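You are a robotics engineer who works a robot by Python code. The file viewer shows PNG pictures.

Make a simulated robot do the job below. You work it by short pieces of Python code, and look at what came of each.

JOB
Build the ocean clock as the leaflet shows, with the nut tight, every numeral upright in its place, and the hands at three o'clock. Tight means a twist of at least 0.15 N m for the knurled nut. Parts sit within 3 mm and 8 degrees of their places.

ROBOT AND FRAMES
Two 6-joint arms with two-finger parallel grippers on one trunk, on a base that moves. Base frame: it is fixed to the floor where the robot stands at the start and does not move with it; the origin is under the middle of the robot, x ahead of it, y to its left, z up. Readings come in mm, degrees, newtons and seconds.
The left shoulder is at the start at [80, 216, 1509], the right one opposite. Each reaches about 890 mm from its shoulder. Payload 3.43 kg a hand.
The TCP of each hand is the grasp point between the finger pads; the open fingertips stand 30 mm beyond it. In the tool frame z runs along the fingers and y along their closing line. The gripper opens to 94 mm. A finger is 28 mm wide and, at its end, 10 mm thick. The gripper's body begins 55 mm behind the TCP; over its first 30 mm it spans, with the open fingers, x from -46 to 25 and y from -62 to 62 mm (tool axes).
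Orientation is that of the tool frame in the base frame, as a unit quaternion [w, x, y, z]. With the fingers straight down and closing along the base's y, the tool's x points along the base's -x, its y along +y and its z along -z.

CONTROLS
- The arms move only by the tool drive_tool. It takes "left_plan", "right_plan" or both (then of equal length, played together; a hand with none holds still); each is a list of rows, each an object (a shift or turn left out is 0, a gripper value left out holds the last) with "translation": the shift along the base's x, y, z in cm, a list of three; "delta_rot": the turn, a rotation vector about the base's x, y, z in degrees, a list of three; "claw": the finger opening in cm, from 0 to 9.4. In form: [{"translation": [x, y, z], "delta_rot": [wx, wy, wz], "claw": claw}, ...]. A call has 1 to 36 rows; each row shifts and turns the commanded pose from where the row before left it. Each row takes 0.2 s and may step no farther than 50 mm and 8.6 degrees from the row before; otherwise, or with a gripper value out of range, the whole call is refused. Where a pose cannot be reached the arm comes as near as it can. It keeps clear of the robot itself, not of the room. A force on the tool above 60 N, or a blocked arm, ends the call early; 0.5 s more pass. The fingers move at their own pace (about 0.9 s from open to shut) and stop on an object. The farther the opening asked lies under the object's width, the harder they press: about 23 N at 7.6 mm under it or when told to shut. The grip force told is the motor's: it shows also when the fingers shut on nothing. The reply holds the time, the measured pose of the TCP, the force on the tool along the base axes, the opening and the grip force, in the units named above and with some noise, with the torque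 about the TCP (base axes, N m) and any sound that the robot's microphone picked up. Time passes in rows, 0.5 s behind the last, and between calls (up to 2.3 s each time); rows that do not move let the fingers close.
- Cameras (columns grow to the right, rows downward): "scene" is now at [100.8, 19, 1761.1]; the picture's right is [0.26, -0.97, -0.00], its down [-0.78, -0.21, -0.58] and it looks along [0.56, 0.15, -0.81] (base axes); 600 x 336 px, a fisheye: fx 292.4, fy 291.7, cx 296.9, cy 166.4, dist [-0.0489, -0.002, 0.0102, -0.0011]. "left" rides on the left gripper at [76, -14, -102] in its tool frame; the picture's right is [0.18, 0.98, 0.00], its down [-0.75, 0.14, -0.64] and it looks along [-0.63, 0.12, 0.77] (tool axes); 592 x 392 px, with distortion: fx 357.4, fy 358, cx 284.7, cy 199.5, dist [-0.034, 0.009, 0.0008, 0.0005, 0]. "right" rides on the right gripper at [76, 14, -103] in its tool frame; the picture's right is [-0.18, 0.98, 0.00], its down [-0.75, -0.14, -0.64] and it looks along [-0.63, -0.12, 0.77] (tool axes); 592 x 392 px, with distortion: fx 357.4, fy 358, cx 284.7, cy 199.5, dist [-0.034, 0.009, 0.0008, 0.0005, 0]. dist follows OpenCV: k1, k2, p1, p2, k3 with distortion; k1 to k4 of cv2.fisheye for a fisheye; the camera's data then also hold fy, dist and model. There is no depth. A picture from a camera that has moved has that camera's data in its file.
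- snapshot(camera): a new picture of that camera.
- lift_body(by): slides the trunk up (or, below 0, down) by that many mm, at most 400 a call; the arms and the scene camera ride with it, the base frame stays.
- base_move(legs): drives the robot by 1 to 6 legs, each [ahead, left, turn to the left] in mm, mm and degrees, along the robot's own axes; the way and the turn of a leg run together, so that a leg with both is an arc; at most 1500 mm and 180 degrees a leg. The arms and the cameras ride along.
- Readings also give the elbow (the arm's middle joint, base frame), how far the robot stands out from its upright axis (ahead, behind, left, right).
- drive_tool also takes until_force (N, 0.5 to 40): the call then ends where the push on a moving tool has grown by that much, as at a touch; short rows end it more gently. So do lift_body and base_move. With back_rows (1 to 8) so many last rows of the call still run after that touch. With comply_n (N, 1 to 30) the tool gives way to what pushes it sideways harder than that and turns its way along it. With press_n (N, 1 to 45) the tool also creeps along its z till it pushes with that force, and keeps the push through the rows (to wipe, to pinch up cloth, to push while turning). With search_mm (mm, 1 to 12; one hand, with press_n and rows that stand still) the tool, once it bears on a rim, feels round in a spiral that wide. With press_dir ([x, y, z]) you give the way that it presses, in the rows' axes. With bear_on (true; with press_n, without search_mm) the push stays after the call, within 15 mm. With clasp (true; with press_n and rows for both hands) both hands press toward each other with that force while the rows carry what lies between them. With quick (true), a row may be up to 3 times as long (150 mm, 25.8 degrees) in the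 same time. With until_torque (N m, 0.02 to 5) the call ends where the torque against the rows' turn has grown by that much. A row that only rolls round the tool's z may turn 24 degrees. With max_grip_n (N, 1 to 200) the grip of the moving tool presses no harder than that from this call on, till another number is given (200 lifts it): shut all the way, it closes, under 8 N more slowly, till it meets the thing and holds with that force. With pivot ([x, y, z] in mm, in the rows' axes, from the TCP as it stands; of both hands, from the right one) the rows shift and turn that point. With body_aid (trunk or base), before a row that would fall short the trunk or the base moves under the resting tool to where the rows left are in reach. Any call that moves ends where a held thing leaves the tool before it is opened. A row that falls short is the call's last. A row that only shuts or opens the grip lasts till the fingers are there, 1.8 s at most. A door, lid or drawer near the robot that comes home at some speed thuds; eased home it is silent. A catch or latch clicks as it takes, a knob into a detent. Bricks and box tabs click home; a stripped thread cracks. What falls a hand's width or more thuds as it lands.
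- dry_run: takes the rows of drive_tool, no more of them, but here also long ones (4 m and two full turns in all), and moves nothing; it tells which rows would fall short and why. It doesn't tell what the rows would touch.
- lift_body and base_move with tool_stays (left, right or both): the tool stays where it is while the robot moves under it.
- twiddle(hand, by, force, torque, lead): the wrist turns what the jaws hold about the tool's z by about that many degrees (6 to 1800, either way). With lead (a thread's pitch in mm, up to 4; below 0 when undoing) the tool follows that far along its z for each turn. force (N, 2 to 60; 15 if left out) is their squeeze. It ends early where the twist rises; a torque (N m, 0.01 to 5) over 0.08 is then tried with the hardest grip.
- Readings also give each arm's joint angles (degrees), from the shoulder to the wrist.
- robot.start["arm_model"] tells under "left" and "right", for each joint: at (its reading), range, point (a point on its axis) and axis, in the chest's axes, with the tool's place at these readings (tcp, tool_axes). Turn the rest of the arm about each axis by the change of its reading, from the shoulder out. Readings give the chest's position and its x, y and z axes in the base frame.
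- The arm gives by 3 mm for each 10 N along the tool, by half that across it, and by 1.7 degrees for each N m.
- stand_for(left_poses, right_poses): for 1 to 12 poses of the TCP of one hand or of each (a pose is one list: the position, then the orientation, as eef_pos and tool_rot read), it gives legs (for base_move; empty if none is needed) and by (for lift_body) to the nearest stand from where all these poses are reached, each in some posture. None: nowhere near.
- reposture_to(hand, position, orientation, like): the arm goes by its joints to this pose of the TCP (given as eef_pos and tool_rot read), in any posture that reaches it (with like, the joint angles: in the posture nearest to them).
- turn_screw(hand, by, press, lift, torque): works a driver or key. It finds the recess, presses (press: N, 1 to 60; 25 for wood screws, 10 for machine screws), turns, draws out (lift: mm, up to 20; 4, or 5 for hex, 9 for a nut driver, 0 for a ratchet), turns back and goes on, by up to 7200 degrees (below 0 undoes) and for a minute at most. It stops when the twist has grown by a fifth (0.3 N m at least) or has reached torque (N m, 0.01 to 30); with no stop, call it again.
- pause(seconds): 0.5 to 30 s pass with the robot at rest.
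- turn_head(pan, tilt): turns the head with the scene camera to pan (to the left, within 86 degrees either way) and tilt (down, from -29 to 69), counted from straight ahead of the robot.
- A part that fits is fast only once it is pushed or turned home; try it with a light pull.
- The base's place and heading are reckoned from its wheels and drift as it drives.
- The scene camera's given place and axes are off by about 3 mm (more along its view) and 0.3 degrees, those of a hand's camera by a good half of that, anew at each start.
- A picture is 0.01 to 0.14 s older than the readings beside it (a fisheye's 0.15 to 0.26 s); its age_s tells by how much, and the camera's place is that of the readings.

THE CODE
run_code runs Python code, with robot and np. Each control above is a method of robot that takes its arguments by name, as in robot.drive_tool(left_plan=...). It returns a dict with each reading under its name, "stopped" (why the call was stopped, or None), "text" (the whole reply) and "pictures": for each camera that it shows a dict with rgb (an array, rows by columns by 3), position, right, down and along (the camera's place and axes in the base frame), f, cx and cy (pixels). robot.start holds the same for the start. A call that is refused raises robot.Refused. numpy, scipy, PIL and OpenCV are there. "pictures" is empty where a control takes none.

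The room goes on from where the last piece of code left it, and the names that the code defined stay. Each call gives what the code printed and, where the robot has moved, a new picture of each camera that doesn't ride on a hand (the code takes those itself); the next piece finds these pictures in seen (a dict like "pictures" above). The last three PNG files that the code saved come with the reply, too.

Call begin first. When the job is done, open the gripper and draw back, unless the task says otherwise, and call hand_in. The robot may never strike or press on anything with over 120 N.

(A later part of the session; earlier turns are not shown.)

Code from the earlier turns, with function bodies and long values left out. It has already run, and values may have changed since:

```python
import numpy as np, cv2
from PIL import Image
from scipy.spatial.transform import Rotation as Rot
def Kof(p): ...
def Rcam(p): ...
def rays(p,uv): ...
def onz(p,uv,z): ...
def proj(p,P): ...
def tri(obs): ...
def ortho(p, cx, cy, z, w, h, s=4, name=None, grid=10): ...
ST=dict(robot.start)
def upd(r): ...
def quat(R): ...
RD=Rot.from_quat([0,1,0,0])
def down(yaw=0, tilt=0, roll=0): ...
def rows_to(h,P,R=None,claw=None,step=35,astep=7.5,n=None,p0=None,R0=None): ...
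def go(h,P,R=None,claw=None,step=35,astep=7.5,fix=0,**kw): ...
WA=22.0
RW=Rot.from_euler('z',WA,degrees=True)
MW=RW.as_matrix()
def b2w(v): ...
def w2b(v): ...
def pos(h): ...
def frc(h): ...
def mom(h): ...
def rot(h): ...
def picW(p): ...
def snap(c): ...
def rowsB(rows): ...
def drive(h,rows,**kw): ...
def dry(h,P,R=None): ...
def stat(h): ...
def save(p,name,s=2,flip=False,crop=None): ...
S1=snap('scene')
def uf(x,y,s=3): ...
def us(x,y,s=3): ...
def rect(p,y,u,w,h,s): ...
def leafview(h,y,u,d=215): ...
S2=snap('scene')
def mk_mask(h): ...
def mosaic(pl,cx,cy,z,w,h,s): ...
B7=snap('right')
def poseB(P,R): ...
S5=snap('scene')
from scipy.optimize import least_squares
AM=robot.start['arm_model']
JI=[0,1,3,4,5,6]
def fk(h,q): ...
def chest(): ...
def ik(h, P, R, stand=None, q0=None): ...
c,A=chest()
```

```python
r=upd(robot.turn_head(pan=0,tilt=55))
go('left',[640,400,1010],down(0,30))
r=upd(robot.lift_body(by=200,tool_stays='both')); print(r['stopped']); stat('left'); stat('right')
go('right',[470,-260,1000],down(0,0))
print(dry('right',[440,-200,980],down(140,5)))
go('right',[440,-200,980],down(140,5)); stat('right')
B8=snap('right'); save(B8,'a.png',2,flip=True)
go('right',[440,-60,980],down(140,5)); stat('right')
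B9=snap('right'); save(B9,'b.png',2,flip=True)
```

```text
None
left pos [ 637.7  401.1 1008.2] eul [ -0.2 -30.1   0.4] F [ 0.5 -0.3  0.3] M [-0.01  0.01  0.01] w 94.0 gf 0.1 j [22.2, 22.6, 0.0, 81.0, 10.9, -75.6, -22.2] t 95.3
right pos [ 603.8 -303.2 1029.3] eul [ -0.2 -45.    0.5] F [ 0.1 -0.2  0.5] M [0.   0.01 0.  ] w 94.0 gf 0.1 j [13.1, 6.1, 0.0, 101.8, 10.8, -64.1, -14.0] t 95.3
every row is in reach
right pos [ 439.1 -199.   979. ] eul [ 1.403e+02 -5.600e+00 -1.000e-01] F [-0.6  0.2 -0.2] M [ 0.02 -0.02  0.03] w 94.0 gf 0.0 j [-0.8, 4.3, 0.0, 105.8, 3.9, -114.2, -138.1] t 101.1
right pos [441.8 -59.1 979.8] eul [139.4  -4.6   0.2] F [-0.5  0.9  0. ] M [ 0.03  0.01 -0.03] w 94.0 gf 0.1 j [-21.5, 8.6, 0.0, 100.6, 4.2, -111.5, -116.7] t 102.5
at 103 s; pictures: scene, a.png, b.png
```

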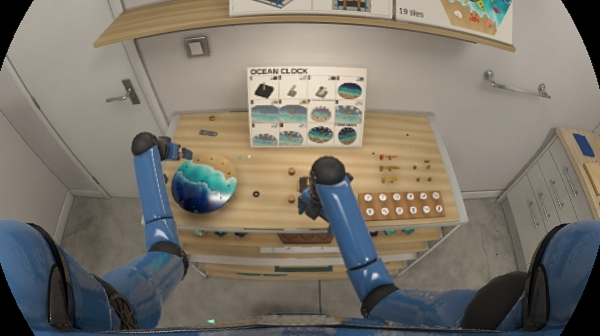

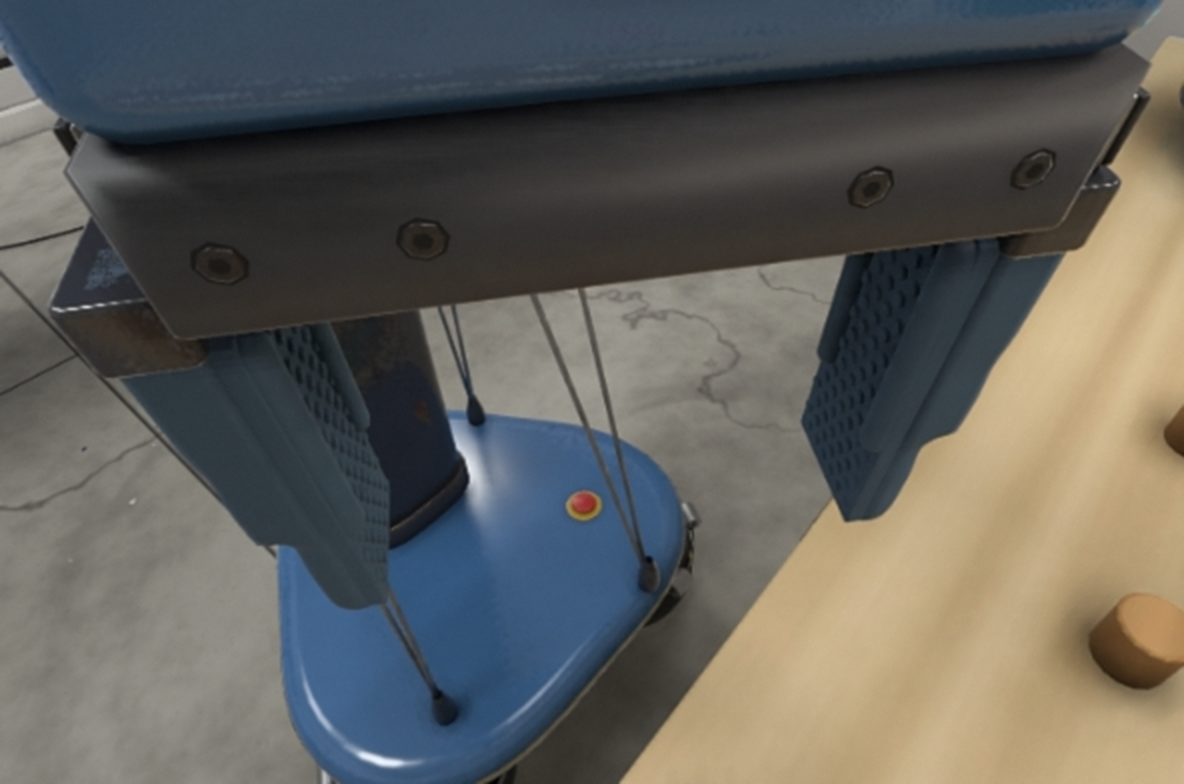

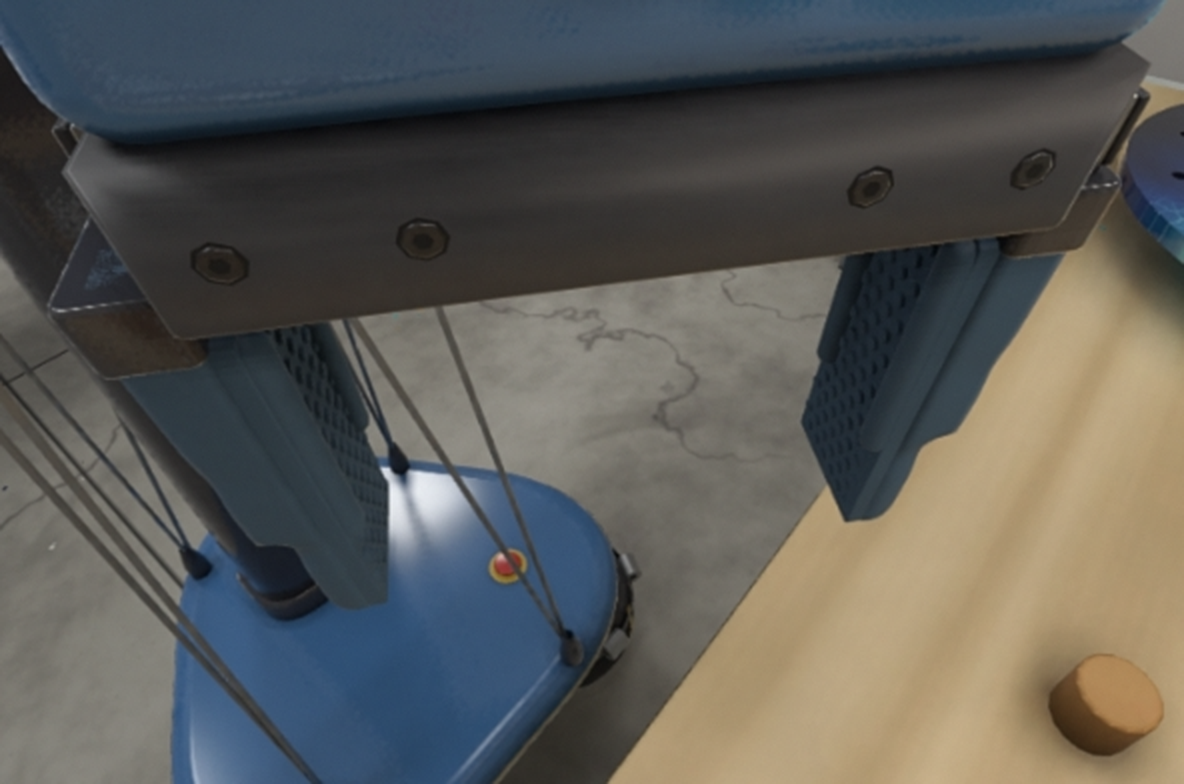

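```python
print(tri([(B8,uf(584,503,2)),(B9,uf(508,563,2))]))
print(tri([(B8,uf(648,578,2)),(B9,uf(571,652,2))]))
print(tri([(B8,uf(695,515,2)),(B9,uf(632,567,2))]))
for uv in[(685,540),(650,618),(570,705),(520,762),(300,740),(281,640),(620,440),(480,412)]:
    print(uv,onz(B8,uf(*uv,2),230).round())
print(onz(B8,uf(682,600,2),100),onz(B9,uf(628,640,2),100))
Image.fromarray(mosaic([('right',B8),('right',B9)],100,0,230,1000,900,1)).save('a.png')
```

```text
(array([ 85.37713375, 147.11408255, 274.62552821]), [0.17, 0.17])
(array([226.99927456, 106.98305306, 283.84948695]), [0.39, 0.39])
(array([183.18778677, 278.74900211, 189.5023676 ]), [1.45, 1.45])
(685, 540) [212. 211. 230.]
(650, 618) [245.  89. 230.]
(570, 705) [239. -56. 230.]
(520, 762) [ 238. -137.  230.]
(300, 740) [  29. -281.  230.]
(281, 640) [ -94. -228.  230.]
(620, 440) [ 27. 295. 230.]
(480, 412) [-188.  199.  230.]
[225.81769326 196.56795346 100.        ] [217.07836882 224.46980838 100.        ]
at 103 s; pictures: a.png
```

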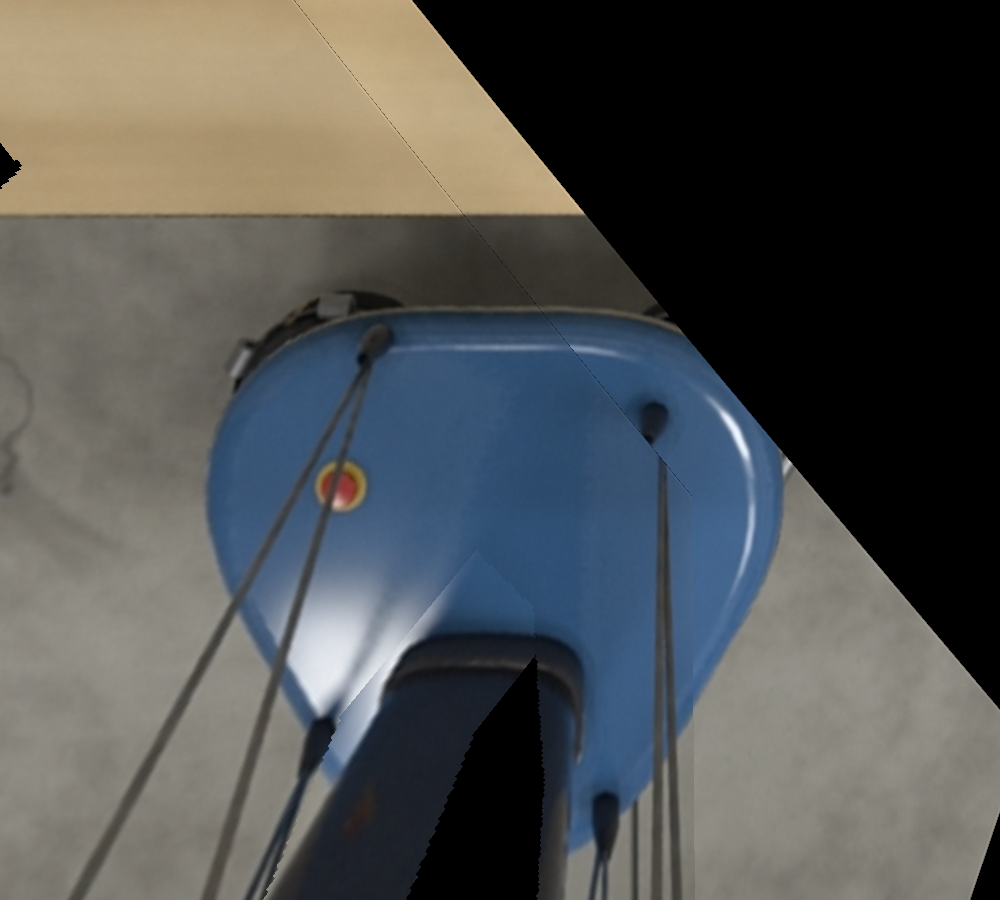

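```python
print('handle',tri([(S1,us(783,843)),(S5,us(763,483))]),tri([(S1,us(1047,842)),(S5,us(1080,482))]))
print('bottom',tri([(S1,us(628,912)),(S5,us(596,600))]))
print('rail',tri([(S2,us(1438,703)),(S5,us(1490,392))]))
print('green',tri([(S1,us(828,897)),(S5,us(818,562))]))
for z in(1220,1300,1380,1440):
    s=(85,210,-35,z)
    print(z,'hanger',ik('left',[862,365,890],down(-102),s),ik('left',[862,365,950],down(-102),s)[0],'nut',ik('left',[944,356,891],down(0),s)[0],ik('left',[938,356,891],down(0,12),s),'mov',ik('left',[625,-38,960],down(0),s))
r=[robot.pause(seconds=0.5) for i in range(6)]
print(np.array([x['left_eef_pos']+x['right_eef_pos']+x['chest position'] for x in r]))
print(np.array([x['left_tool_rot']+x['left_force'] for x in r]))
print([snap('left')['position'].round(2) for i in range(3)])
```

```text
handle (array([510.40422145, 163.5855687 , 477.41700301]), [0.45, 0.45]) (array([ 491.36527331, -230.84895138,  527.35545941]), [1.7, 1.7])
bottom (array([483.32149215, 553.75018369, -25.93670638]), [2.07, 2.07])
rail (array([ 456.63784445, -621.52240674,  861.89690755]), [0.59, 0.59])
green (array([494.96719842, 114.53591487, 187.69083121]), [0.34, 0.34])
1220 hanger (0.5, array([  37.,   46.,    0.,   69.,   -0., -115., -104.]), array([559., 353., 994.])) 31.9 nut 0.0 (0.0, array([ 36.,  52.,   0.,  56.,   0., -96.,  -1.]), array([ 582.,  348., 1027.])) mov (75.9, array([ -12.,   32.,    0.,   99.,   -0., -115.,   47.]), array([427., 175., 934.]))
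1300 hanger (0.0, array([  37.,   42.,    0.,   61.,   -0., -104., -104.]), array([ 545.,  352., 1057.])) 0.0 nut 11.9 (0.0, array([ 36.,  50.,   0.,  46.,   0., -84.,  -1.]), array([ 576.,  348., 1096.])) mov (34.1, array([ -12.,   31.,    0.,   92.,   -0., -115.,   47.]), array([ 421.,  182., 1007.]))
1380 hanger (0.0, array([  37.,   42.,    0.,   47.,   -0.,  -89., -104.]), array([ 545.,  352., 1138.])) 0.0 nut 32.4 (1.1, array([ 36.,  59.,   0.,  12.,   0., -60.,  -2.]), array([ 604.,  349., 1227.])) mov (0.0, array([ -12.,   29.,    0.,   83.,   -0., -112.,   47.]), array([ 415.,  188., 1081.]))
1440 hanger (0.0, array([  37.,   50.,    0.,   21.,   -0.,  -71., -104.]), array([ 575.,  353., 1236.])) 0.0 nut 52.6 (23.1, array([ 36.,  54.,   0.,  12.,   0., -51.,  -2.]), array([ 589.,  349., 1258.])) mov (0.0, array([ -12.,   27.,    0.,   75.,   -0., -102.,   47.]), array([ 409.,  195., 1135.]))
[[ 4.4240e+02  6.1170e+02  1.0086e+03  4.3230e+02  1.1150e+02  9.8000e+02
   1.0000e+00  1.0000e-01  1.4676e+03]
 [ 4.4250e+02  6.1150e+02  1.0087e+03  4.3240e+02  1.1120e+02  9.8000e+02
   1.0000e+00 -2.0000e-01  1.4676e+03]
 [ 4.4250e+02  6.1140e+02  1.0088e+03  4.3240e+02  1.1110e+02  9.8000e+02
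   1.0000e+00 -4.0000e-01  1.4676e+03]
 [ 4.4240e+02  6.1140e+02  1.0087e+03  4.3240e+02  1.1110e+02  9.8000e+02
   1.0000e+00 -3.0000e-01  1.4676e+03]
 [ 4.4240e+02  6.1140e+02  1.0087e+03  4.3240e+02  1.1120e+02  9.8000e+02
   1.0000e+00 -3.0000e-01  1.4676e+03]
 [ 4.4240e+02  6.1140e+02  1.0087e+03  4.3240e+02  1.1120e+02  9.8000e+02
   1.0000e+00 -3.0000e-01  1.4676e+03]]
[[ 0.254 -0.183  0.948  0.052 -0.3    0.2    0.1  ]
 [ 0.254 -0.183  0.948  0.052  0.7   -0.1    0.2  ]
 [ 0.254 -0.183  0.948  0.052  0.    -0.7    0.1  ]
 [ 0.254 -0.183  0.948  0.052  0.3   -0.5   -0.6  ]
 [ 0.254 -0.183  0.948  0.052  0.5    0.6    0.1  ]
 [ 0.254 -0.183  0.948  0.052  0.4   -0.5    0.5  ]]
[array([ 522.52,  387.26, 1059.7 ]), array([ 522.52,  387.26, 1059.7 ]), array([ 522.52,  387.26, 1059.7 ])]
at 106 s; pictures: scene
```

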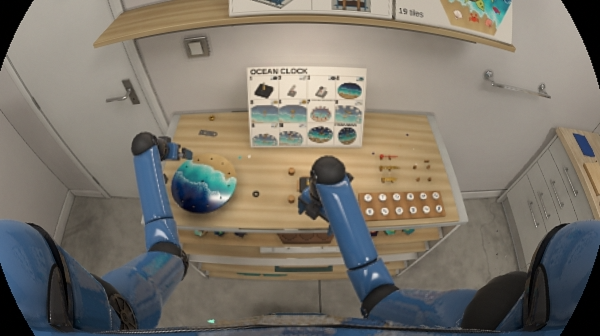

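```python
go('right',[450,-230,990],down(0,0))
go('left',[480,400,1000],down(0,5))
r=upd(robot.base_move(legs=[[0,210,0],[0,0,-35],[70,49,0]])); print(r['text'])
def base():
    x,y,a=ST['robot x, y, heading']; return np.r_[b2w([x,y,0])[:2].round(1),round(a-WA,1),ST['chest position'][2]]
print(base()); stat('left'); stat('right')
r=upd(robot.turn_head(pan=28,tilt=55))
```

```text
time: 116.3
left_eef_pos: [558.8, 510.0, 1001.2]
left_tool_rot: [0.042, 0.115, 0.992, -0.004]
left_force: [0.2, 0.4, 0.2]
left_moment: [-0.01, 0.03, -0.01]
left_gripper_width: 94.0
left_finger_force: 0.2
left_joint angles: [25.8, 12.5, 0.0, 99.5, 2.1, -107.5, -25.0]
left_elbow: [238.3, 445.9, 1120.9]
right_eef_pos: [387.1, -97.2, 990.4]
right_tool_rot: [-0.001, 0.111, 0.994, -0.002]
right_force: [0.3, 0.4, -0.6]
right_moment: [-0.02, 0.03, 0.02]
right_gripper_width: 94.0
right_finger_force: 0.1
right_joint angles: [2.2, 4.2, 0.0, 108.0, -0.1, -112.3, -2.8]
right_elbow: [88.4, -13.9, 1109.9]
trunk travel left (down, up): [-799.0, 41.0]
robot x, y, heading: [0.4, 234.2, -13.7]
stands out: [521.0, 367.0, 464.0, 339.0]
chest position: [1.4, 230.7, 1468.2]
chest axes: [[0.973, -0.2309, -0.0018], [0.2309, 0.973, -0.0013], [0.002, 0.0008, 1.0]]
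head pan, tilt: [0.0, 55.0]
[  88.1  217.   -35.7 1468.2]
left pos [ 709.2  263.5 1001.2] eul [-35.2  -4.8   0.1] F [0.3 0.3 0.2] M [ 0.    0.03 -0.01] w 94.0 gf 0.2 j [25.8, 12.5, 0.0, 99.5, 2.1, -107.5, -25.0] t 116.3
right pos [ 322.5 -235.1  990.4] eul [-34.7   0.1  -0.2] F [ 0.4  0.3 -0.6] M [-0.01  0.04  0.02] w 94.0 gf 0.1 j [2.2, 4.2, 0.0, 108.0, -0.1, -112.3, -2.8] t 116.3
at 118 s; pictures: scene
```

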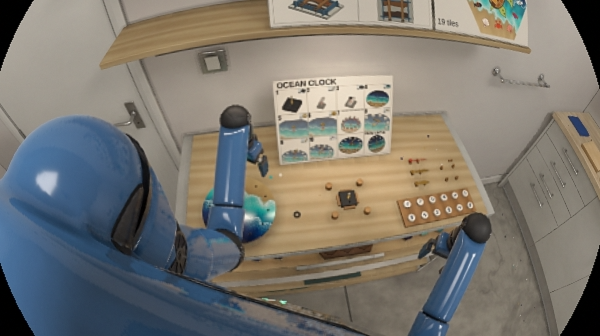

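```python
def settle(t=0.8): return upd(robot.pause(seconds=t))
def look(h,t=0.8):
    settle(t); p=snap(h); p['P']=pos(h); p['R']=rot(h); p['h']=h; return p
CAL=[]
tgt=np.array([592,138,862.])
def viewpose(tgt,yaw,tilt,hgt,ang=24,side=0):
    R=down(yaw,tilt)
    dirv=R.apply([-np.sin(np.radians(ang)),side,np.cos(np.radians(ang))])
    C=tgt-dirv*(hgt/-dirv[2])
    return C-R.apply([76,0,-102]),R
plan=[(0,0,190,20,0),(0,0,250,34,.1),(0,20,190,22,-.1),(-60,0,190,26,0),(-120,0,190,20,0),(-120,0,240,34,-.1),(-120,15,200,22,.1),(-60,-15,230,24,0),(0,-12,220,26,0),(60,0,190,24,0),(120,0,190,20,0),(120,0,240,34,.1),(100,15,200,22,-.1)]
for yaw,tilt,hg,ang,sd in plan:
    P,R=viewpose(tgt,yaw,tilt,hg,ang,sd)
    e=ik('left',P,R)
    if e[0]>0.5 or P[2]<940: print('skip',yaw,tilt,P.round(),e); continue
    go('left',P,R); CAL.append(look('left'))
print(len(CAL))
Image.fromarray(np.vstack([np.hstack([ortho(p,592,138,862,60,60,s=5) for p in (CAL+CAL)[k*5:k*5+5]]) for k in range(3)])).save('a.png')
```

```text
skip 0 0 [ 499.  108. 1010.] (5.5, array([ -11.,   -3.,    0.,  119.,   -0., -115.,   46.]), array([ 289.,  329., 1104.]))
skip -60 -15 [597. 129. 974.] (15.0, array([  -1.,   12.,    0.,   93.,   -7., -115.,  -26.]), array([ 364.,  277., 1121.]))
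skip 0 -12 [590. 138. 966.] (3.5, array([   6.,    9.,    0.,   96.,    7., -115.,   32.]), array([ 357.,  296., 1116.]))
skip 100 15 [576.  84. 983.] (13.7, array([ -10.,   13.,    0.,   93.,  -10., -115.,  141.]), array([ 358.,  260., 1123.]))
9
at 144 s; pictures: scene, a.png
```

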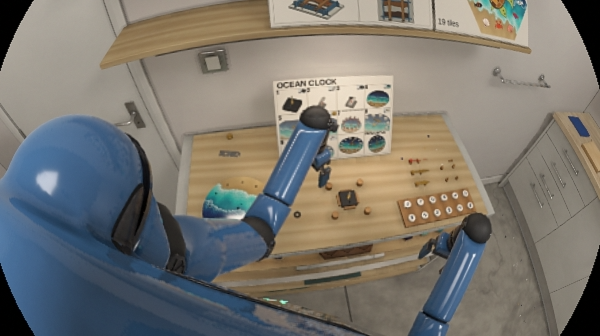

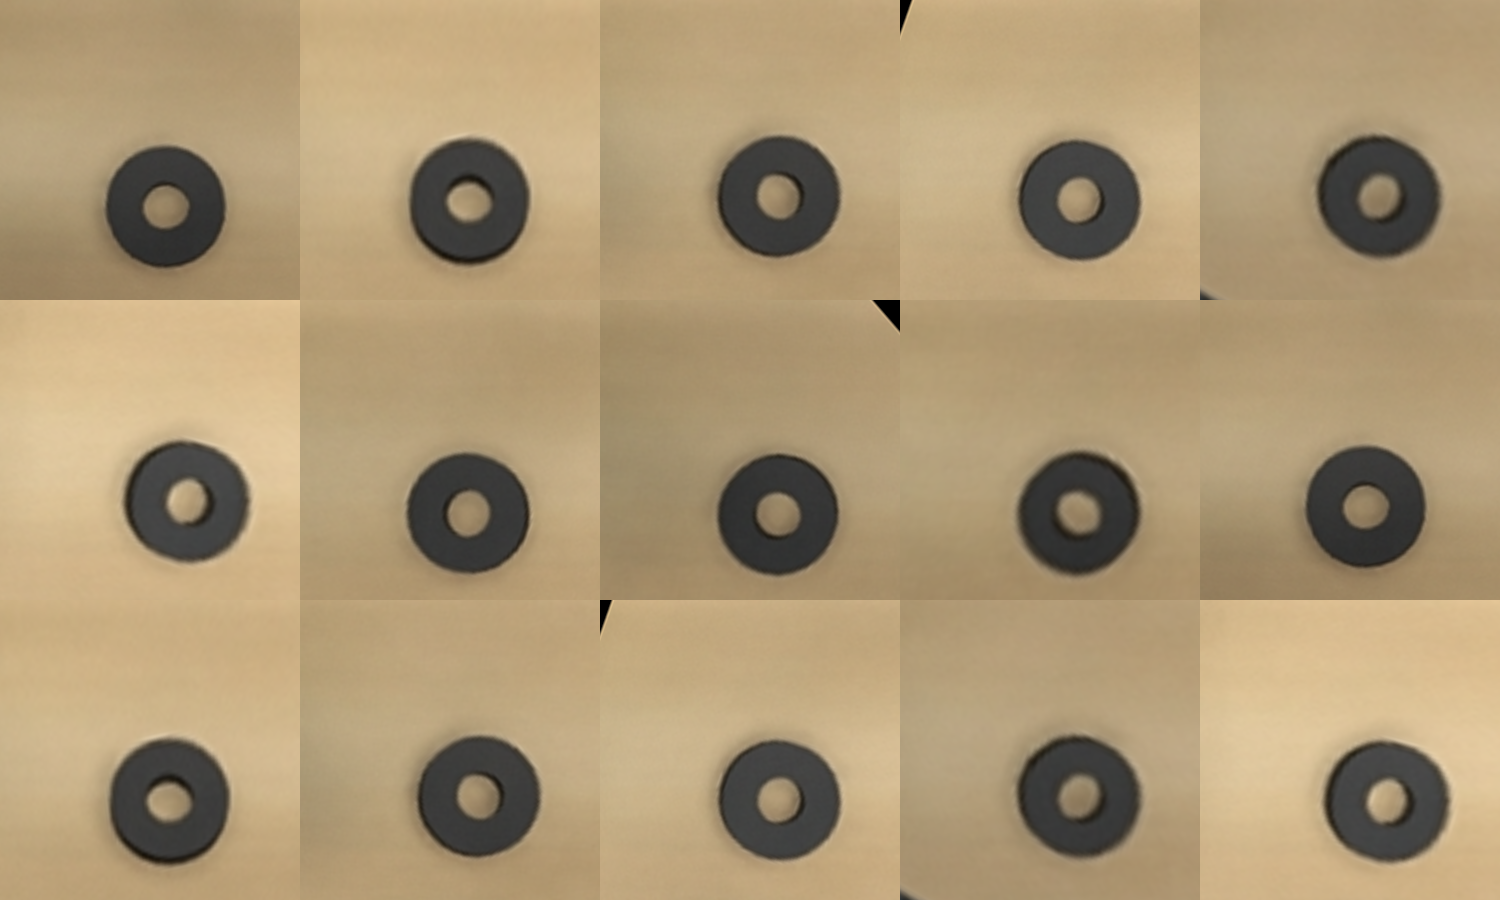

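```python
from scipy import ndimage as ndi
def dark_center(p,c,z,w=44,s=6,fill=True,thr=None):
    im=ortho(p,c[0],c[1],z,w,w,s=s).astype(float)
    g=im[...,0]
    bg=np.percentile(g,80); fg=np.percentile(g,8) if thr is None else thr
    m=g<(bg+fg)/2
    lab,n=ndi.label(m); k=np.argmax(np.bincount(lab.ravel())[1:])+1
    m=lab==k
    if fill: m=ndi.binary_fill_holes(m)
    i,j=ndi.center_of_mass(m); H=im.shape[0]
    return np.array([c[0]-(i-H/2)/s,c[1]-(j-H/2)/s,z]),2*np.sqrt(m.sum()/np.pi)/s
def corr(p,x):
    # x: translation (cam frame), rotvec (cam frame, rad)
    q=dict(p); R=Rcam(p); U,_,Vt=np.linalg.svd(R); R=U@Vt
    q['position']=p['position']+R@x[:3]
    R2=R@Rot.from_rotvec(x[3:6]).as_matrix()
    q['right'],q['down'],q['along']=R2.T
    return q
OBS=[]
for p in CAL:
    c,d=dark_center(p,(581,133),861); OBS.append(proj(p,c)[0]); print(c.round(2),round(d,2))
def calib(pics,obs,X0):
    def f(x):
        r=[(proj(corr(p,x[:6]),x[6:9])[0]-o)/0.3 for p,o in zip(pics,obs)]
        return np.r_[np.ravel(r),x[:3]/1.5,x[3:6]/np.radians(0.2)]
    s=least_squares(f,np.r_[np.zeros(6),X0],x_scale=[1,1,1,.003,.003,.003,1,1,1])
    cov=np.linalg.inv(s.jac.T@s.jac)
    print('t',s.x[:3].round(2),'r',np.degrees(s.x[3:6]).round(3),'X',s.x[6:].round(2),'sd',np.sqrt(np.diag(cov)).round(3))
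    print('res px',(s.fun[:-6].reshape(-1,2)*0.3).round(2).tolist())
    return s.x
xL=calib(CAL,OBS,[581,133,861])
```

```text
[580.9  135.05 861.  ] 24.5
[582.43 134.23 861.  ] 25.07
[582.97 132.03 861.  ] 24.66
[581.86 131.9  861.  ] 24.5
[582.3 131.8 861. ] 24.71
[581.48 130.04 861.  ] 24.96
[579.45 134.88 861.  ] 24.59
[578.8  132.77 861.  ] 24.38
[578.82 132.79 861.  ] 24.66
t [-1.03 -0.74 -0.55] r [-0.385 -0.11  -0.178] X [580.83 133.02 864.95] sd [0.404 0.509 0.658 0.002 0.002 0.002 0.08  0.079 0.68 ]
res px [[-0.73, 0.66], [0.24, 0.39], [0.5, -1.51], [0.24, 0.66], [-0.84, 0.43], [0.21, -0.56], [-0.31, -0.27], [0.3, -0.02], [0.36, 0.3]]
at 144 s; pictures: none, as the robot has not moved
```

```python
def grip(h,w,n=1,**kw):
    return drive(h,[{'claw':w/10} for i in range(n)],**kw)
def tool2w(p,v): return p['P']+p['R'].apply(np.array(v,float))
def zoom(p,c,half=40,s=8,marks=(),name=None,flip=True):
    u,v=np.round(proj(p,c)[0]).astype(int) if len(c)==3 else c
    if np.isscalar(half): half=(half,half)
    M=np.array([[s,0,-(u-half[0])*s+(s-1)/2],[0,s,-(v-half[1])*s+(s-1)/2]],float)
    im=cv2.warpAffine(p['rgb'],M,(2*half[0]*s,2*half[1]*s),flags=cv2.INTER_CUBIC)
    for m in marks:
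        for q in proj(p,m):
            a=M@np.r_[q,1]; cv2.circle(im,(int(round(a[0])),int(round(a[1]))),2,(255,0,0),-1)
    if flip: im=np.ascontiguousarray(im[::-1,::-1])
    if name: Image.fromarray(im).save(name)
    return im
go('left',[690,100,960],down(0))
F=[]
for w in(40,10):
    grip('left',w); p=look('left'); p['w']=ST['left_gripper_width']; F.append(p)
ims=[]
for p in F:
    mk=[tool2w(p,[a,b*p['w']/2,30]) for a in(-14,14) for b in(-1,1)]
    ims.append(zoom(p,tool2w(p,[0,0,25]),(80,50),8,mk)); print(p['w'])
Image.fromarray(np.vstack(ims)).save('a.png')
go('left',[690,100,900],down(0))
r=drive('left',[{'translation':[0,0,-0.1]}]*16,until_force=3); print(r['text'])
stat('left'); settle(); stat('left')
```

```text
39.5
9.5
STOPPED: stopped in row 12 (left hand): the force on the tool changed by as much as was asked; the commanded pose now lies on the row's line, as far along as the tool got
time: 155.2
left_eef_pos: [601.5, 350.3, 893.8]
left_tool_rot: [0.001, -0.191, 0.982, 0.001]
left_force: [0.9, 0.9, -0.1]
left_moment: [-0.03, 0.02, 0.0]
left_gripper_width: 9.4
left_finger_force: 0.1
left_joint angles: [4.8, 20.8, 0.0, 67.9, -0.1, -88.5, 30.5]
left_elbow: [287.4, 398.7, 1141.8]
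right_eef_pos: [384.9, -97.1, 989.9]
right_tool_rot: [0.0, 0.111, 0.994, -0.001]
right_force: [-0.3, -0.2, 0.1]
right_moment: [0.04, -0.04, 0.04]
right_gripper_width: 94.0
right_finger_force: 0.1
right_joint angles: [2.2, 4.2, 0.0, 108.0, -0.1, -112.3, -2.8]
right_elbow: [86.2, -17.1, 1109.8]
left joints allow a turn about the tool's z of: [200.0, -140.0]
trunk travel left (down, up): [-799.0, 41.0]
robot x, y, heading: [0.1, 234.0, -13.7]
stands out: [606.0, 367.0, 357.0, 339.0]
chest position: [-1.3, 229.9, 1467.9]
chest axes: [[0.9729, -0.2311, 0.0], [0.2311, 0.9729, 0.0], [0.0, 0.0, 1.0]]
head pan, tilt: [28.0, 54.9]
stopped in row 12 (left hand): the force on the tool changed by as much as was asked; the commanded pose now lies on the row's line, as far along as the tool got
left pos [688.9  99.5 893.8] eul [ 0.  -0.1  0.1] F [ 1.2  0.5 -0.1] M [-0.02  0.03  0.  ] w 9.4 gf 0.1 j [4.8, 20.8, 0.0, 67.9, -0.1, -88.5, 30.5] t 155.2
left pos [688.9  99.5 893.8] eul [ 0.  -0.1  0.1] F [-0.7  1.2  0.9] M [ 0.03  0.01 -0.01] w 9.4 gf 0.0 j [4.8, 20.8, 0.0, 67.9, -0.1, -88.5, 30.5] t 156.0
at 156 s; pictures: scene, a.png
```

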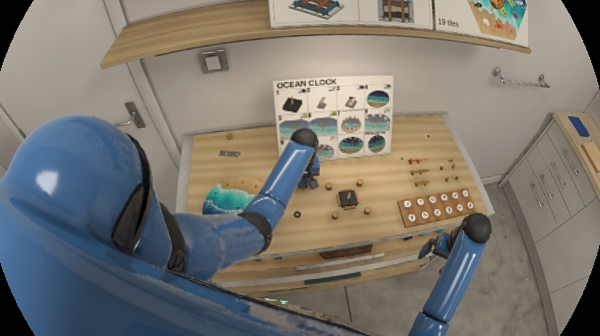

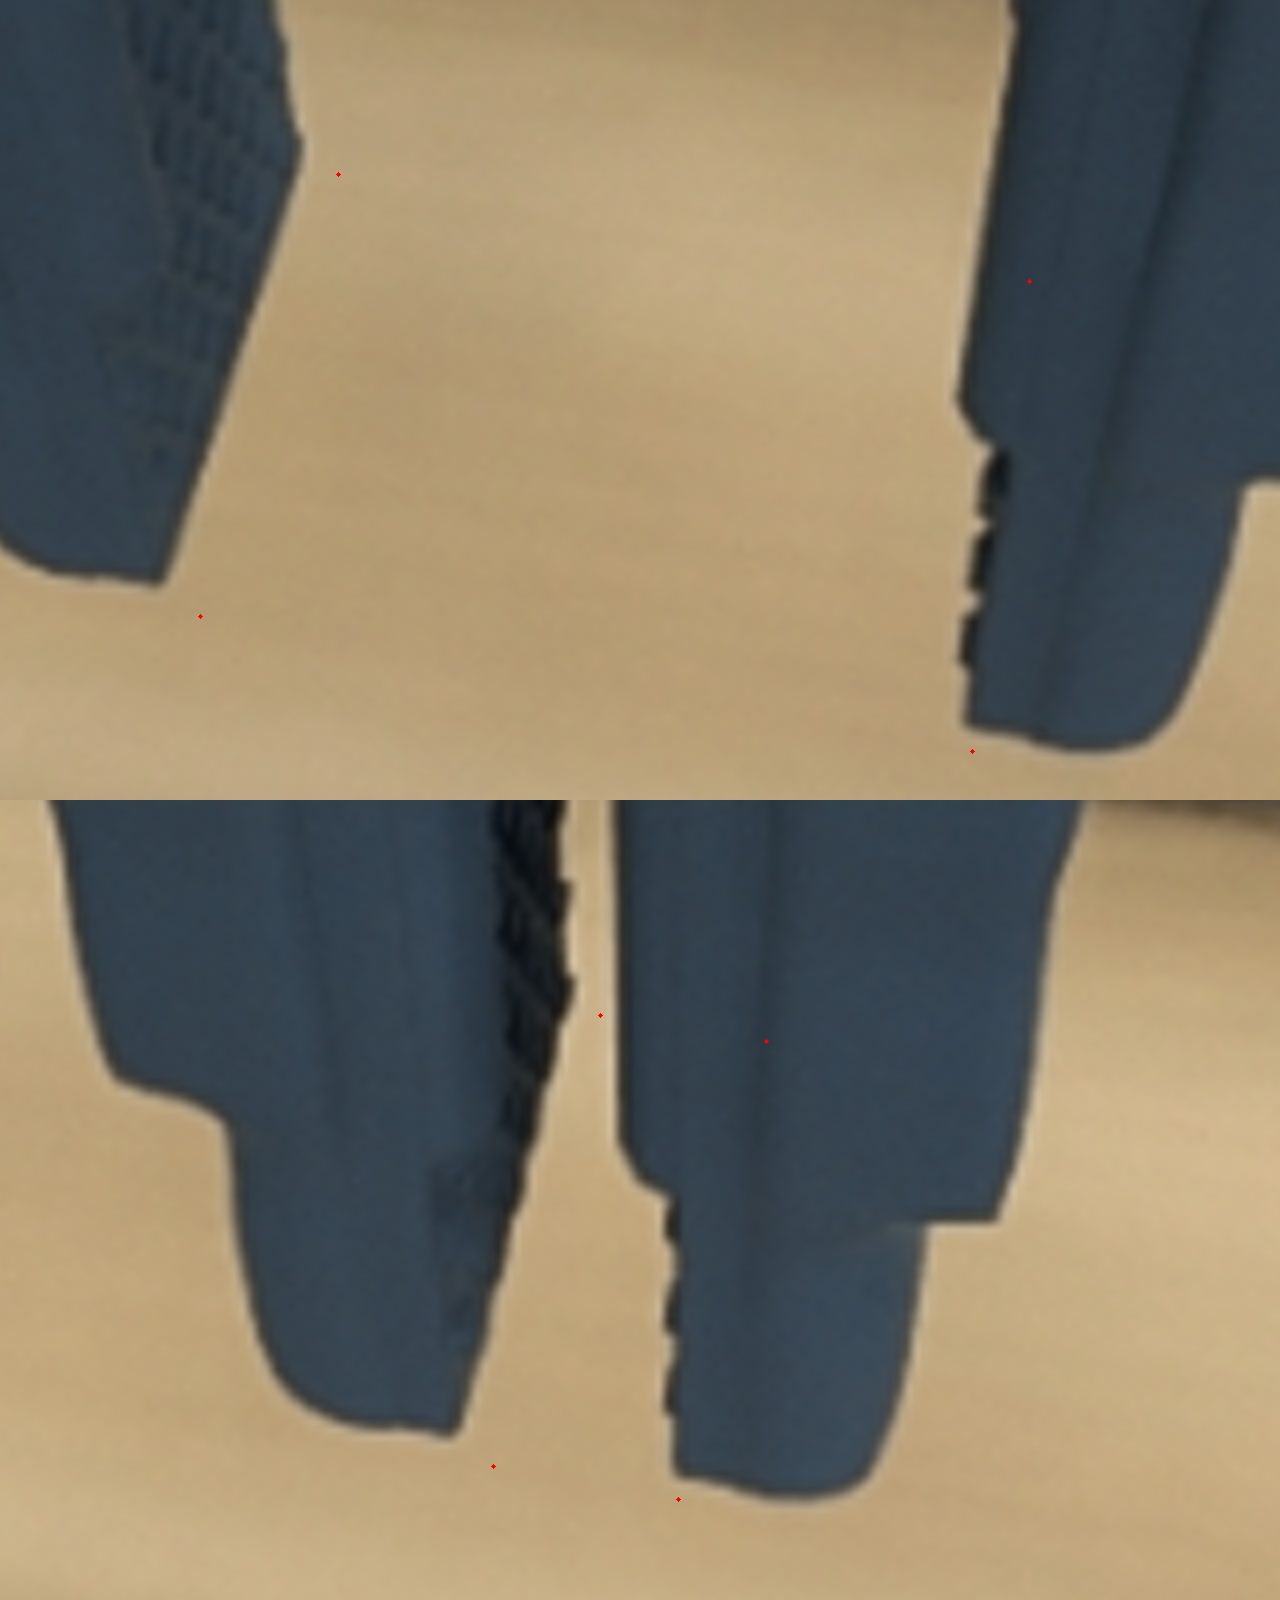

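```python
for i in range(5):
    drive('left',[{'translation':[0,0,-0.04]},{},{},{}]); print(pos('left').round(2),frc('left').round(1))
    if frc('left')[2]>5: break
go('left',[690,100,915],down(0))
def unz(p,c,half,s,xy):
    # pixel of a flipped zoom picture -> raw pixel
    u,v=np.round(proj(p,c)[0]).astype(int) if len(c)==3 else c
    if np.isscalar(half): half=(half,half)
    x=2*half[0]*s-1-xy[0]; y=2*half[1]*s-1-xy[1]
    return np.array([(x-(s-1)/2)/s+u-half[0],(y-(s-1)/2)/s+v-half[1]])
FO=[]
for p,l in((F[0],[((162,586),14,1),((966,724),14,-1),((303,147),-14,1)]),(F[1],[((456,636),14,1),((677,676),14,-1)])):
    for xy,a,b in l:
        o=unz(p,tool2w(p,[0,0,25]),(80,50),8,xy); FO.append((p,o,a,b))
        print(o.round(1),(proj(corr(p,xL),tool2w(p,[a,b*(p['w']/2+0.8),30]))[0]-o).round(1),(proj(p,tool2w(p,[a,b*(p['w']/2+0.8),30]))[0]-o).round(1))
```

```text
[688.93  99.47 893.8 ] [0.3 0.1 0. ]
[688.93  99.47 893.8 ] [-0.9  0.4  3.3]
[688.93  99.47 893.8 ] [-1.4  1.2  2.2]
[689.02  99.43 893.8 ] [-2.2  0.5  5.5]
[344.2 119.2] [ 0.4 -3.6] [-2.9 -3.4]
[243.7 101.9] [ 1.  -4.1] [-2.7 -3.7]
[326.6 174.1] [ 0.2 -3.7] [-2.7 -3.1]
[308.4 112.9] [ 0.8 -3.7] [-2.7 -3.4]
[280.8 107.9] [ 1.5 -3.5] [-2.1 -3.2]
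at 160 s; pictures: scene
```

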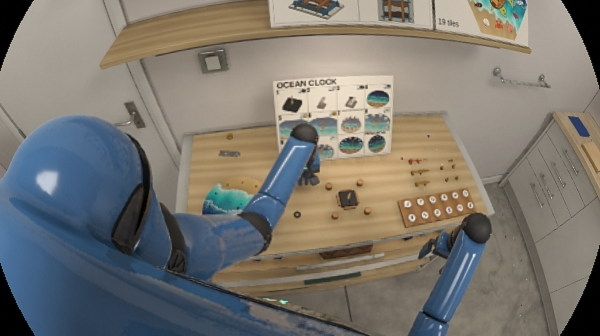

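```python
TZ=863.8
go('left',[690,100,950],down(0),claw=46)
go('left',[581,133,950],down(0))
CAL2=[]
for yaw,z,dx in[(0,905,0),(-60,905,0),(-120,905,0),(-170,905,0),(-170,935,-15),(-60,935,-15),(60,935,-15),(140,935,-15),(140,905,0),(70,905,0),(0,935,-15)]:
    R=down(yaw); P=np.array([580.8,133,z])+Rot.from_euler('z',yaw,degrees=True).apply([dx,0,0])
    go('left',P,R); CAL2.append(look('left'))
OBS2=[]
for p in CAL2:
    c,d=dark_center(p,(581,133),863,w=32); OBS2.append(proj(p,c)[0]); print(c.round(2),round(d,2),p['P'].round(1))
xL2=calib(CAL2,OBS2,[581,133,865])
xL=calib(CAL+CAL2,OBS+OBS2,[581,133,865])
for p,o,a,b in FO: print((proj(corr(p,xL),tool2w(p,[a,b*(p['w']/2+0.8),30]))[0]-o).round(1))
```

```text
! left hand out of reach, approached as far as the arm can: row 1 (row 1: joint 6 at its end (1 is at the shoulder); short by 22.0 mm and 2.0 degrees)
[579.71 133.94 863.  ] 24.23 [582.4 132.8 904.1]
[582.99 134.3  863.  ] 24.42 [581.3 133.8 905.2]
[582.76 132.59 863.  ] 24.2 [579.3 132.2 905.4]
[582.77 130.87 863.  ] 24.05 [581.4 132.7 906.2]
[580.72 131.68 863.  ] 24.26 [595.3 135.  935.4]
[582.11 134.11 863.  ] 24.37 [574.5 146.8 934.1]
[578.76 132.67 863.  ] 24.33 [574.4 118.5 935.4]
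[580.7  131.25 863.  ] 24.23 [591.6 124.4 936.5]
[579.75 131.1  863.  ] 24.26 [589.4 128.8 926.3]
[579.13 133.14 863.  ] 24.25 [580.1 134.3 904.1]
[580.2  134.97 863.  ] 24.31 [565.6 132.9 935. ]
t [-2.94 -2.99 -1.9 ] r [0.245 0.281 0.167] X [580.88 132.77 853.53] sd [4.330e-01 1.356e+00 1.429e+00 2.000e-03 2.000e-03 3.000e-03 5.300e-02
 5.000e-02 2.896e+00]
res px [[1.07, 1.1], [-1.27, -1.15], [0.14, 0.12], [-1.04, 1.06], [1.65, -1.34], [0.36, 0.07], [-0.32, 0.84], [0.65, 0.68], [-0.55, -0.63], [0.18, -0.91], [-0.75, 0.07]]
t [-2.61  1.29 -1.8 ] r [0.216 0.246 0.01 ] X [580.86 132.82 862.94] sd [0.217 0.342 0.562 0.001 0.001 0.002 0.041 0.041 0.608]
res px [[-0.76, 0.83], [0.48, 0.22], [0.99, -1.73], [0.93, 0.61], [-0.45, 0.84], [-0.05, -0.65], [-0.45, -0.94], [0.35, -0.68], [-0.26, 0.06], [1.29, 1.22], [-1.46, -1.15], [0.04, 0.18], [-1.31, 1.47], [1.4, -1.2], [0.04, -0.0], [-0.3, 1.08], [0.61, 0.85], [-0.49, -0.46], [0.34, -0.74], [-0.86, 0.13]]
[ 1.1 -4. ]
[ 2.8 -4.2]
[ 1.  -4.2]
[ 1.9 -4. ]
[ 2.9 -3.7]
at 194 s; pictures: scene
```

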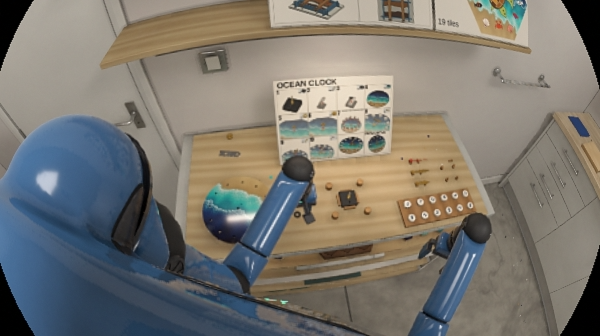

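```python
go('left',[575,133,920],down(0))
T=[]
for d in[(0,0,1),(1,0,0),(-1,0,0),(0,1,0),(0,-1,0),(0,0,-1),(0,0,1),(1,0,0),(0,0,1),(0,1,0),(0,0,1)]:
    d=np.array(d,float)
    drive('left',[{'translation':d*0.6}]*2+[{},{}]+[{'translation':-d*0.6}]*2)
    p=look('left'); q=corr(p,xL); c,_=dark_center(q,(581,133),863,w=32)
    print(d,'P',p['P'].round(2),'washer',c[:2].round(2),'rel',(c-p['P'])[:2].round(2),(p['R']*RD.inv()).as_euler('ZYX',degrees=True).round(2),ST['left_joint angles'],ST['chest position'])
```

```text
[0. 0. 1.] P [572.61 132.98 920.7 ] washer [581.43 132.74] rel [ 8.82 -0.24] [-0.1  -0.27  0.18] [0.0, 1.2, 0.0, 98.9, -0.3, -100.1, 35.2] [-1.0, 231.2, 1468.1]
[1. 0. 0.] P [573.77 131.32 920.4 ] washer [581.54 131.81] rel [7.77 0.48] [-0.1  -0.27  0.18] [0.0, 1.5, 0.0, 98.6, -0.3, -100.0, 35.2] [-1.0, 231.2, 1468.1]
[-1.  0.  0.] P [573.09 131.49 920.3 ] washer [580.45 132.65] rel [7.36 1.16] [-0.1  -0.27  0.18] [-0.1, 1.4, 0.0, 98.7, -0.3, -100.0, 35.3] [-1.0, 231.2, 1468.1]
[0. 1. 0.] P [573.48 131.66 920.7 ] washer [580.47 132.56] rel [6.99 0.9 ] [-0.1  -0.27  0.18] [0.0, 1.4, 0.0, 98.8, -0.3, -100.1, 35.2] [-1.0, 231.1, 1468.1]
[ 0. -1.  0.] P [573.43 132.87 919.4 ] washer [581.23 132.55] rel [ 7.8  -0.32] [-0.1  -0.27  0.18] [0.1, 1.3, 0.0, 98.7, -0.3, -100.0, 35.1] [-1.1, 231.2, 1468.1]
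[ 0.  0. -1.] P [573.89 133.22 919.4 ] washer [581.26 132.55] rel [ 7.37 -0.67] [-0.1  -0.27  0.18] [0.1, 1.4, 0.0, 98.7, -0.3, -100.0, 35.1] [-1.1, 231.2, 1468.1]
[0. 0. 1.] P [573.8  134.33 919.  ] washer [579.92 133.07] rel [ 6.11 -1.26] [-0.1  -0.27  0.18] [0.1, 1.5, 0.0, 98.5, -0.3, -99.9, 35.1] [-1.1, 231.2, 1468.1]
[1. 0. 0.] P [574.73 134.49 919.8 ] washer [580.05 132.59] rel [ 5.31 -1.9 ] [-0.1  -0.27  0.18] [0.2, 1.4, 0.0, 98.6, -0.3, -99.9, 35.0] [-1.1, 231.2, 1468.1]
[0. 0. 1.] P [572.74 133.57 919.1 ] washer [579.91 130.08] rel [ 7.17 -3.49] [-0.1  -0.27  0.18] [0.0, 1.2, 0.0, 98.8, -0.3, -99.9, 35.2] [-1.0, 231.2, 1468.1]
[0. 1. 0.] P [573.56 133.46 918.5 ] washer [580.6  132.73] rel [ 7.04 -0.73] [-0.1  -0.27  0.18] [0.1, 1.4, 0.0, 98.5, -0.3, -99.9, 35.1] [-1.1, 231.2, 1468.1]
[0. 0. 1.] P [574.63 132.38 919.5 ] washer [581.14 133.45] rel [6.51 1.07] [-0.1  -0.27  0.18] [0.1, 1.5, 0.0, 98.4, -0.3, -99.9, 35.1] [-1.1, 231.2, 1468.1]
at 220 s; pictures: scene
```

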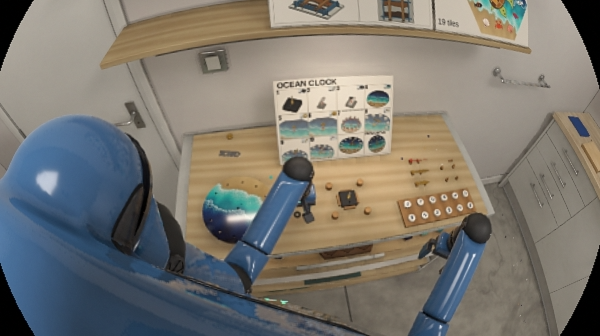

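```python
def rel():
    p=look('left',0.5); q=corr(p,xL); c,_=dark_center(q,(581,133),863,w=32)
    return 'P',p['P'].round(2),'washer',c[:2].round(2),'px',proj(q,c)[0].round(2),ST['left_joint angles']
for i in range(4): print('rest',*rel())
for d in[(0,.5,0)]*4+[(0,-.5,0)]*4+[(0,0,0)]*2+[(0,2,0),(0,-2,0)]*2:
    drive('left',[{'translation':np.array(d)/10}]); print(d,*rel())
```

```text
rest P [574.63 132.38 919.5 ] washer [581.1  133.42] px [286.64 120.07] [0.1, 1.5, 0.0, 98.4, -0.3, -99.9, 35.1]
rest P [574.63 132.38 919.5 ] washer [581.09 133.42] px [286.64 120.07] [0.1, 1.5, 0.0, 98.4, -0.3, -99.9, 35.1]
rest P [574.63 132.38 919.5 ] washer [581.11 133.42] px [286.65 120.07] [0.1, 1.5, 0.0, 98.4, -0.3, -99.9, 35.1]
rest P [574.63 132.38 919.5 ] washer [581.1  133.41] px [286.64 120.05] [0.1, 1.5, 0.0, 98.4, -0.3, -99.9, 35.1]
(0, 0.5, 0) P [574.63 132.38 919.5 ] washer [581.11 133.42] px [286.65 120.07] [0.1, 1.5, 0.0, 98.4, -0.3, -99.9, 35.1]
(0, 0.5, 0) P [575.6  133.17 920.7 ] washer [580.38 131.31] px [284.89 118.66] [0.2, 1.5, 0.0, 98.6, -0.3, -100.0, 35.0]
(0, 0.5, 0) P [572.93 135.11 919.7 ] washer [580.51 132.19] px [282.55 120.02] [0.3, 1.3, 0.0, 98.7, -0.3, -100.0, 34.9]
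(0, 0.5, 0) P [574.31 134.77 920.8 ] washer [580.47 132.71] px [280.83 119.55] [0.4, 1.2, 0.0, 98.7, -0.3, -99.9, 34.8]
(0, -0.5, 0) P [574.94 135.27 919.2 ] washer [581.14 132.83] px [282.11 119.59] [0.3, 1.3, 0.0, 98.7, -0.3, -99.9, 34.9]
(0, -0.5, 0) P [574.19 134.5  920.9 ] washer [581.06 133.24] px [284.29 119.2 ] [0.2, 1.4, 0.0, 98.7, -0.3, -100.0, 35.0]
(0, -0.5, 0) P [574.1  134.53 920.8 ] washer [581.   133.27] px [284.23 119.29] [0.2, 1.4, 0.0, 98.7, -0.3, -100.0, 35.0]
(0, -0.5, 0) P [574.66 133.77 920.1 ] washer [581.25 132.56] px [286.49 119.85] [0.0, 1.5, 0.0, 98.5, -0.3, -100.0, 35.2]
(0, 0, 0) P [574.56 133.81 920.  ] washer [581.19 132.58] px [286.42 119.94] [0.1, 1.5, 0.0, 98.5, -0.3, -100.0, 35.2]
(0, 0, 0) P [574.56 133.81 920.  ] washer [581.19 132.6 ] px [286.47 119.93] [0.0, 1.5, 0.0, 98.5, -0.3, -100.0, 35.2]
(0, 2, 0) P [574.66 135.39 918.3 ] washer [580.95 131.79] px [281.19 119.28] [0.4, 1.2, 0.0, 98.9, -0.3, -100.1, 34.9]
(0, -2, 0) P [574.71 133.64 920.1 ] washer [580.94 132.41] px [285.11 118.23] [0.2, 1.5, 0.0, 98.7, -0.3, -100.1, 35.0]
(0, 2, 0) P [574.38 136.04 919.7 ] washer [581.15 132.16] px [280.73 119.22] [0.4, 1.2, 0.0, 98.9, -0.3, -100.0, 34.8]
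(0, -2, 0) P [574.66 134.31 919.9 ] washer [579.79 132.93] px [282.73 119.84] [0.3, 1.3, 0.0, 98.7, -0.3, -99.9, 34.9]
at 236 s; pictures: scene
```

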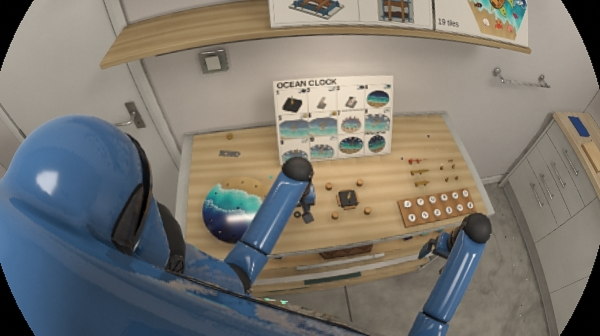

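```python
def calib2(pics,obs,X0,zs,FO):
    def f(x):
        r=[(proj(corr(p,x[:6]),x[6:9])[0]-o)/1.0 for p,o in zip(pics,obs)]
        g=[(proj(corr(p,x[:6]),tool2w(p,[a+x[9],b*(p['w']/2+x[10]),30+x[11]]))[0]-o)/0.6 for p,o,a,b in FO]
        return np.r_[np.ravel(r),np.ravel(g),x[:3]/1.5,x[3:6]/np.radians(0.2),(x[8]-X0[2])/zs,x[9]/2,x[11]/1.0]
    s=least_squares(f,np.r_[np.zeros(6),X0,0,0.8,0],x_scale=[1,1,1,.003,.003,.003,1,1,1,1,1,1])
    cov=np.linalg.inv(s.jac.T@s.jac)
    print('t',s.x[:3].round(2),'r',np.degrees(s.x[3:6]).round(3),'X',s.x[6:].round(2),'sd',np.sqrt(np.diag(cov)).round(3),'cost',s.cost)
    return s.x
XC={'left':calib2(CAL+CAL2,OBS+OBS2,[581,133,864.6],0.5,FO)[:6],'right':np.zeros(6)}
def look(h,t=0.5):
    if t: settle(t)
    p=corr(snap(h),XC[h]); p['P']=pos(h); p['R']=rot(h); p['h']=h; p['w']=ST[h+'_gripper_width']; return p
# movement views
go('left',[590,100,970],down(0))
MV=[]
for yaw,z,dx in[(0,965,-15),(-60,965,-15),(-120,965,-15),(60,965,-15),(120,965,-15),(0,960,-25)]:
    R=down(yaw); P=np.array([612,-45,z])+Rot.from_euler('z',yaw,degrees=True).apply([dx,0,0])
    go('left',P,R,claw=70); MV.append(look('left'))
Image.fromarray(np.vstack([np.hstack([zoom(p,[612,-45,895],(50,56),5) for p in MV[k*3:k*3+3]]) for k in range(2)])).save('a.png')
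```

```text
t [-1.46  1.2  -0.43] r [ 0.084 -0.057 -0.041] X [ 5.8093e+02  1.3288e+02  8.6444e+02 -2.4000e+00  1.0600e+00 -2.4000e-01] sd [0.395 0.535 0.929 0.002 0.002 0.003 0.129 0.127 0.463 0.443 0.151 0.763] cost 19.840073169363812
at 257 s; pictures: scene, a.png
```

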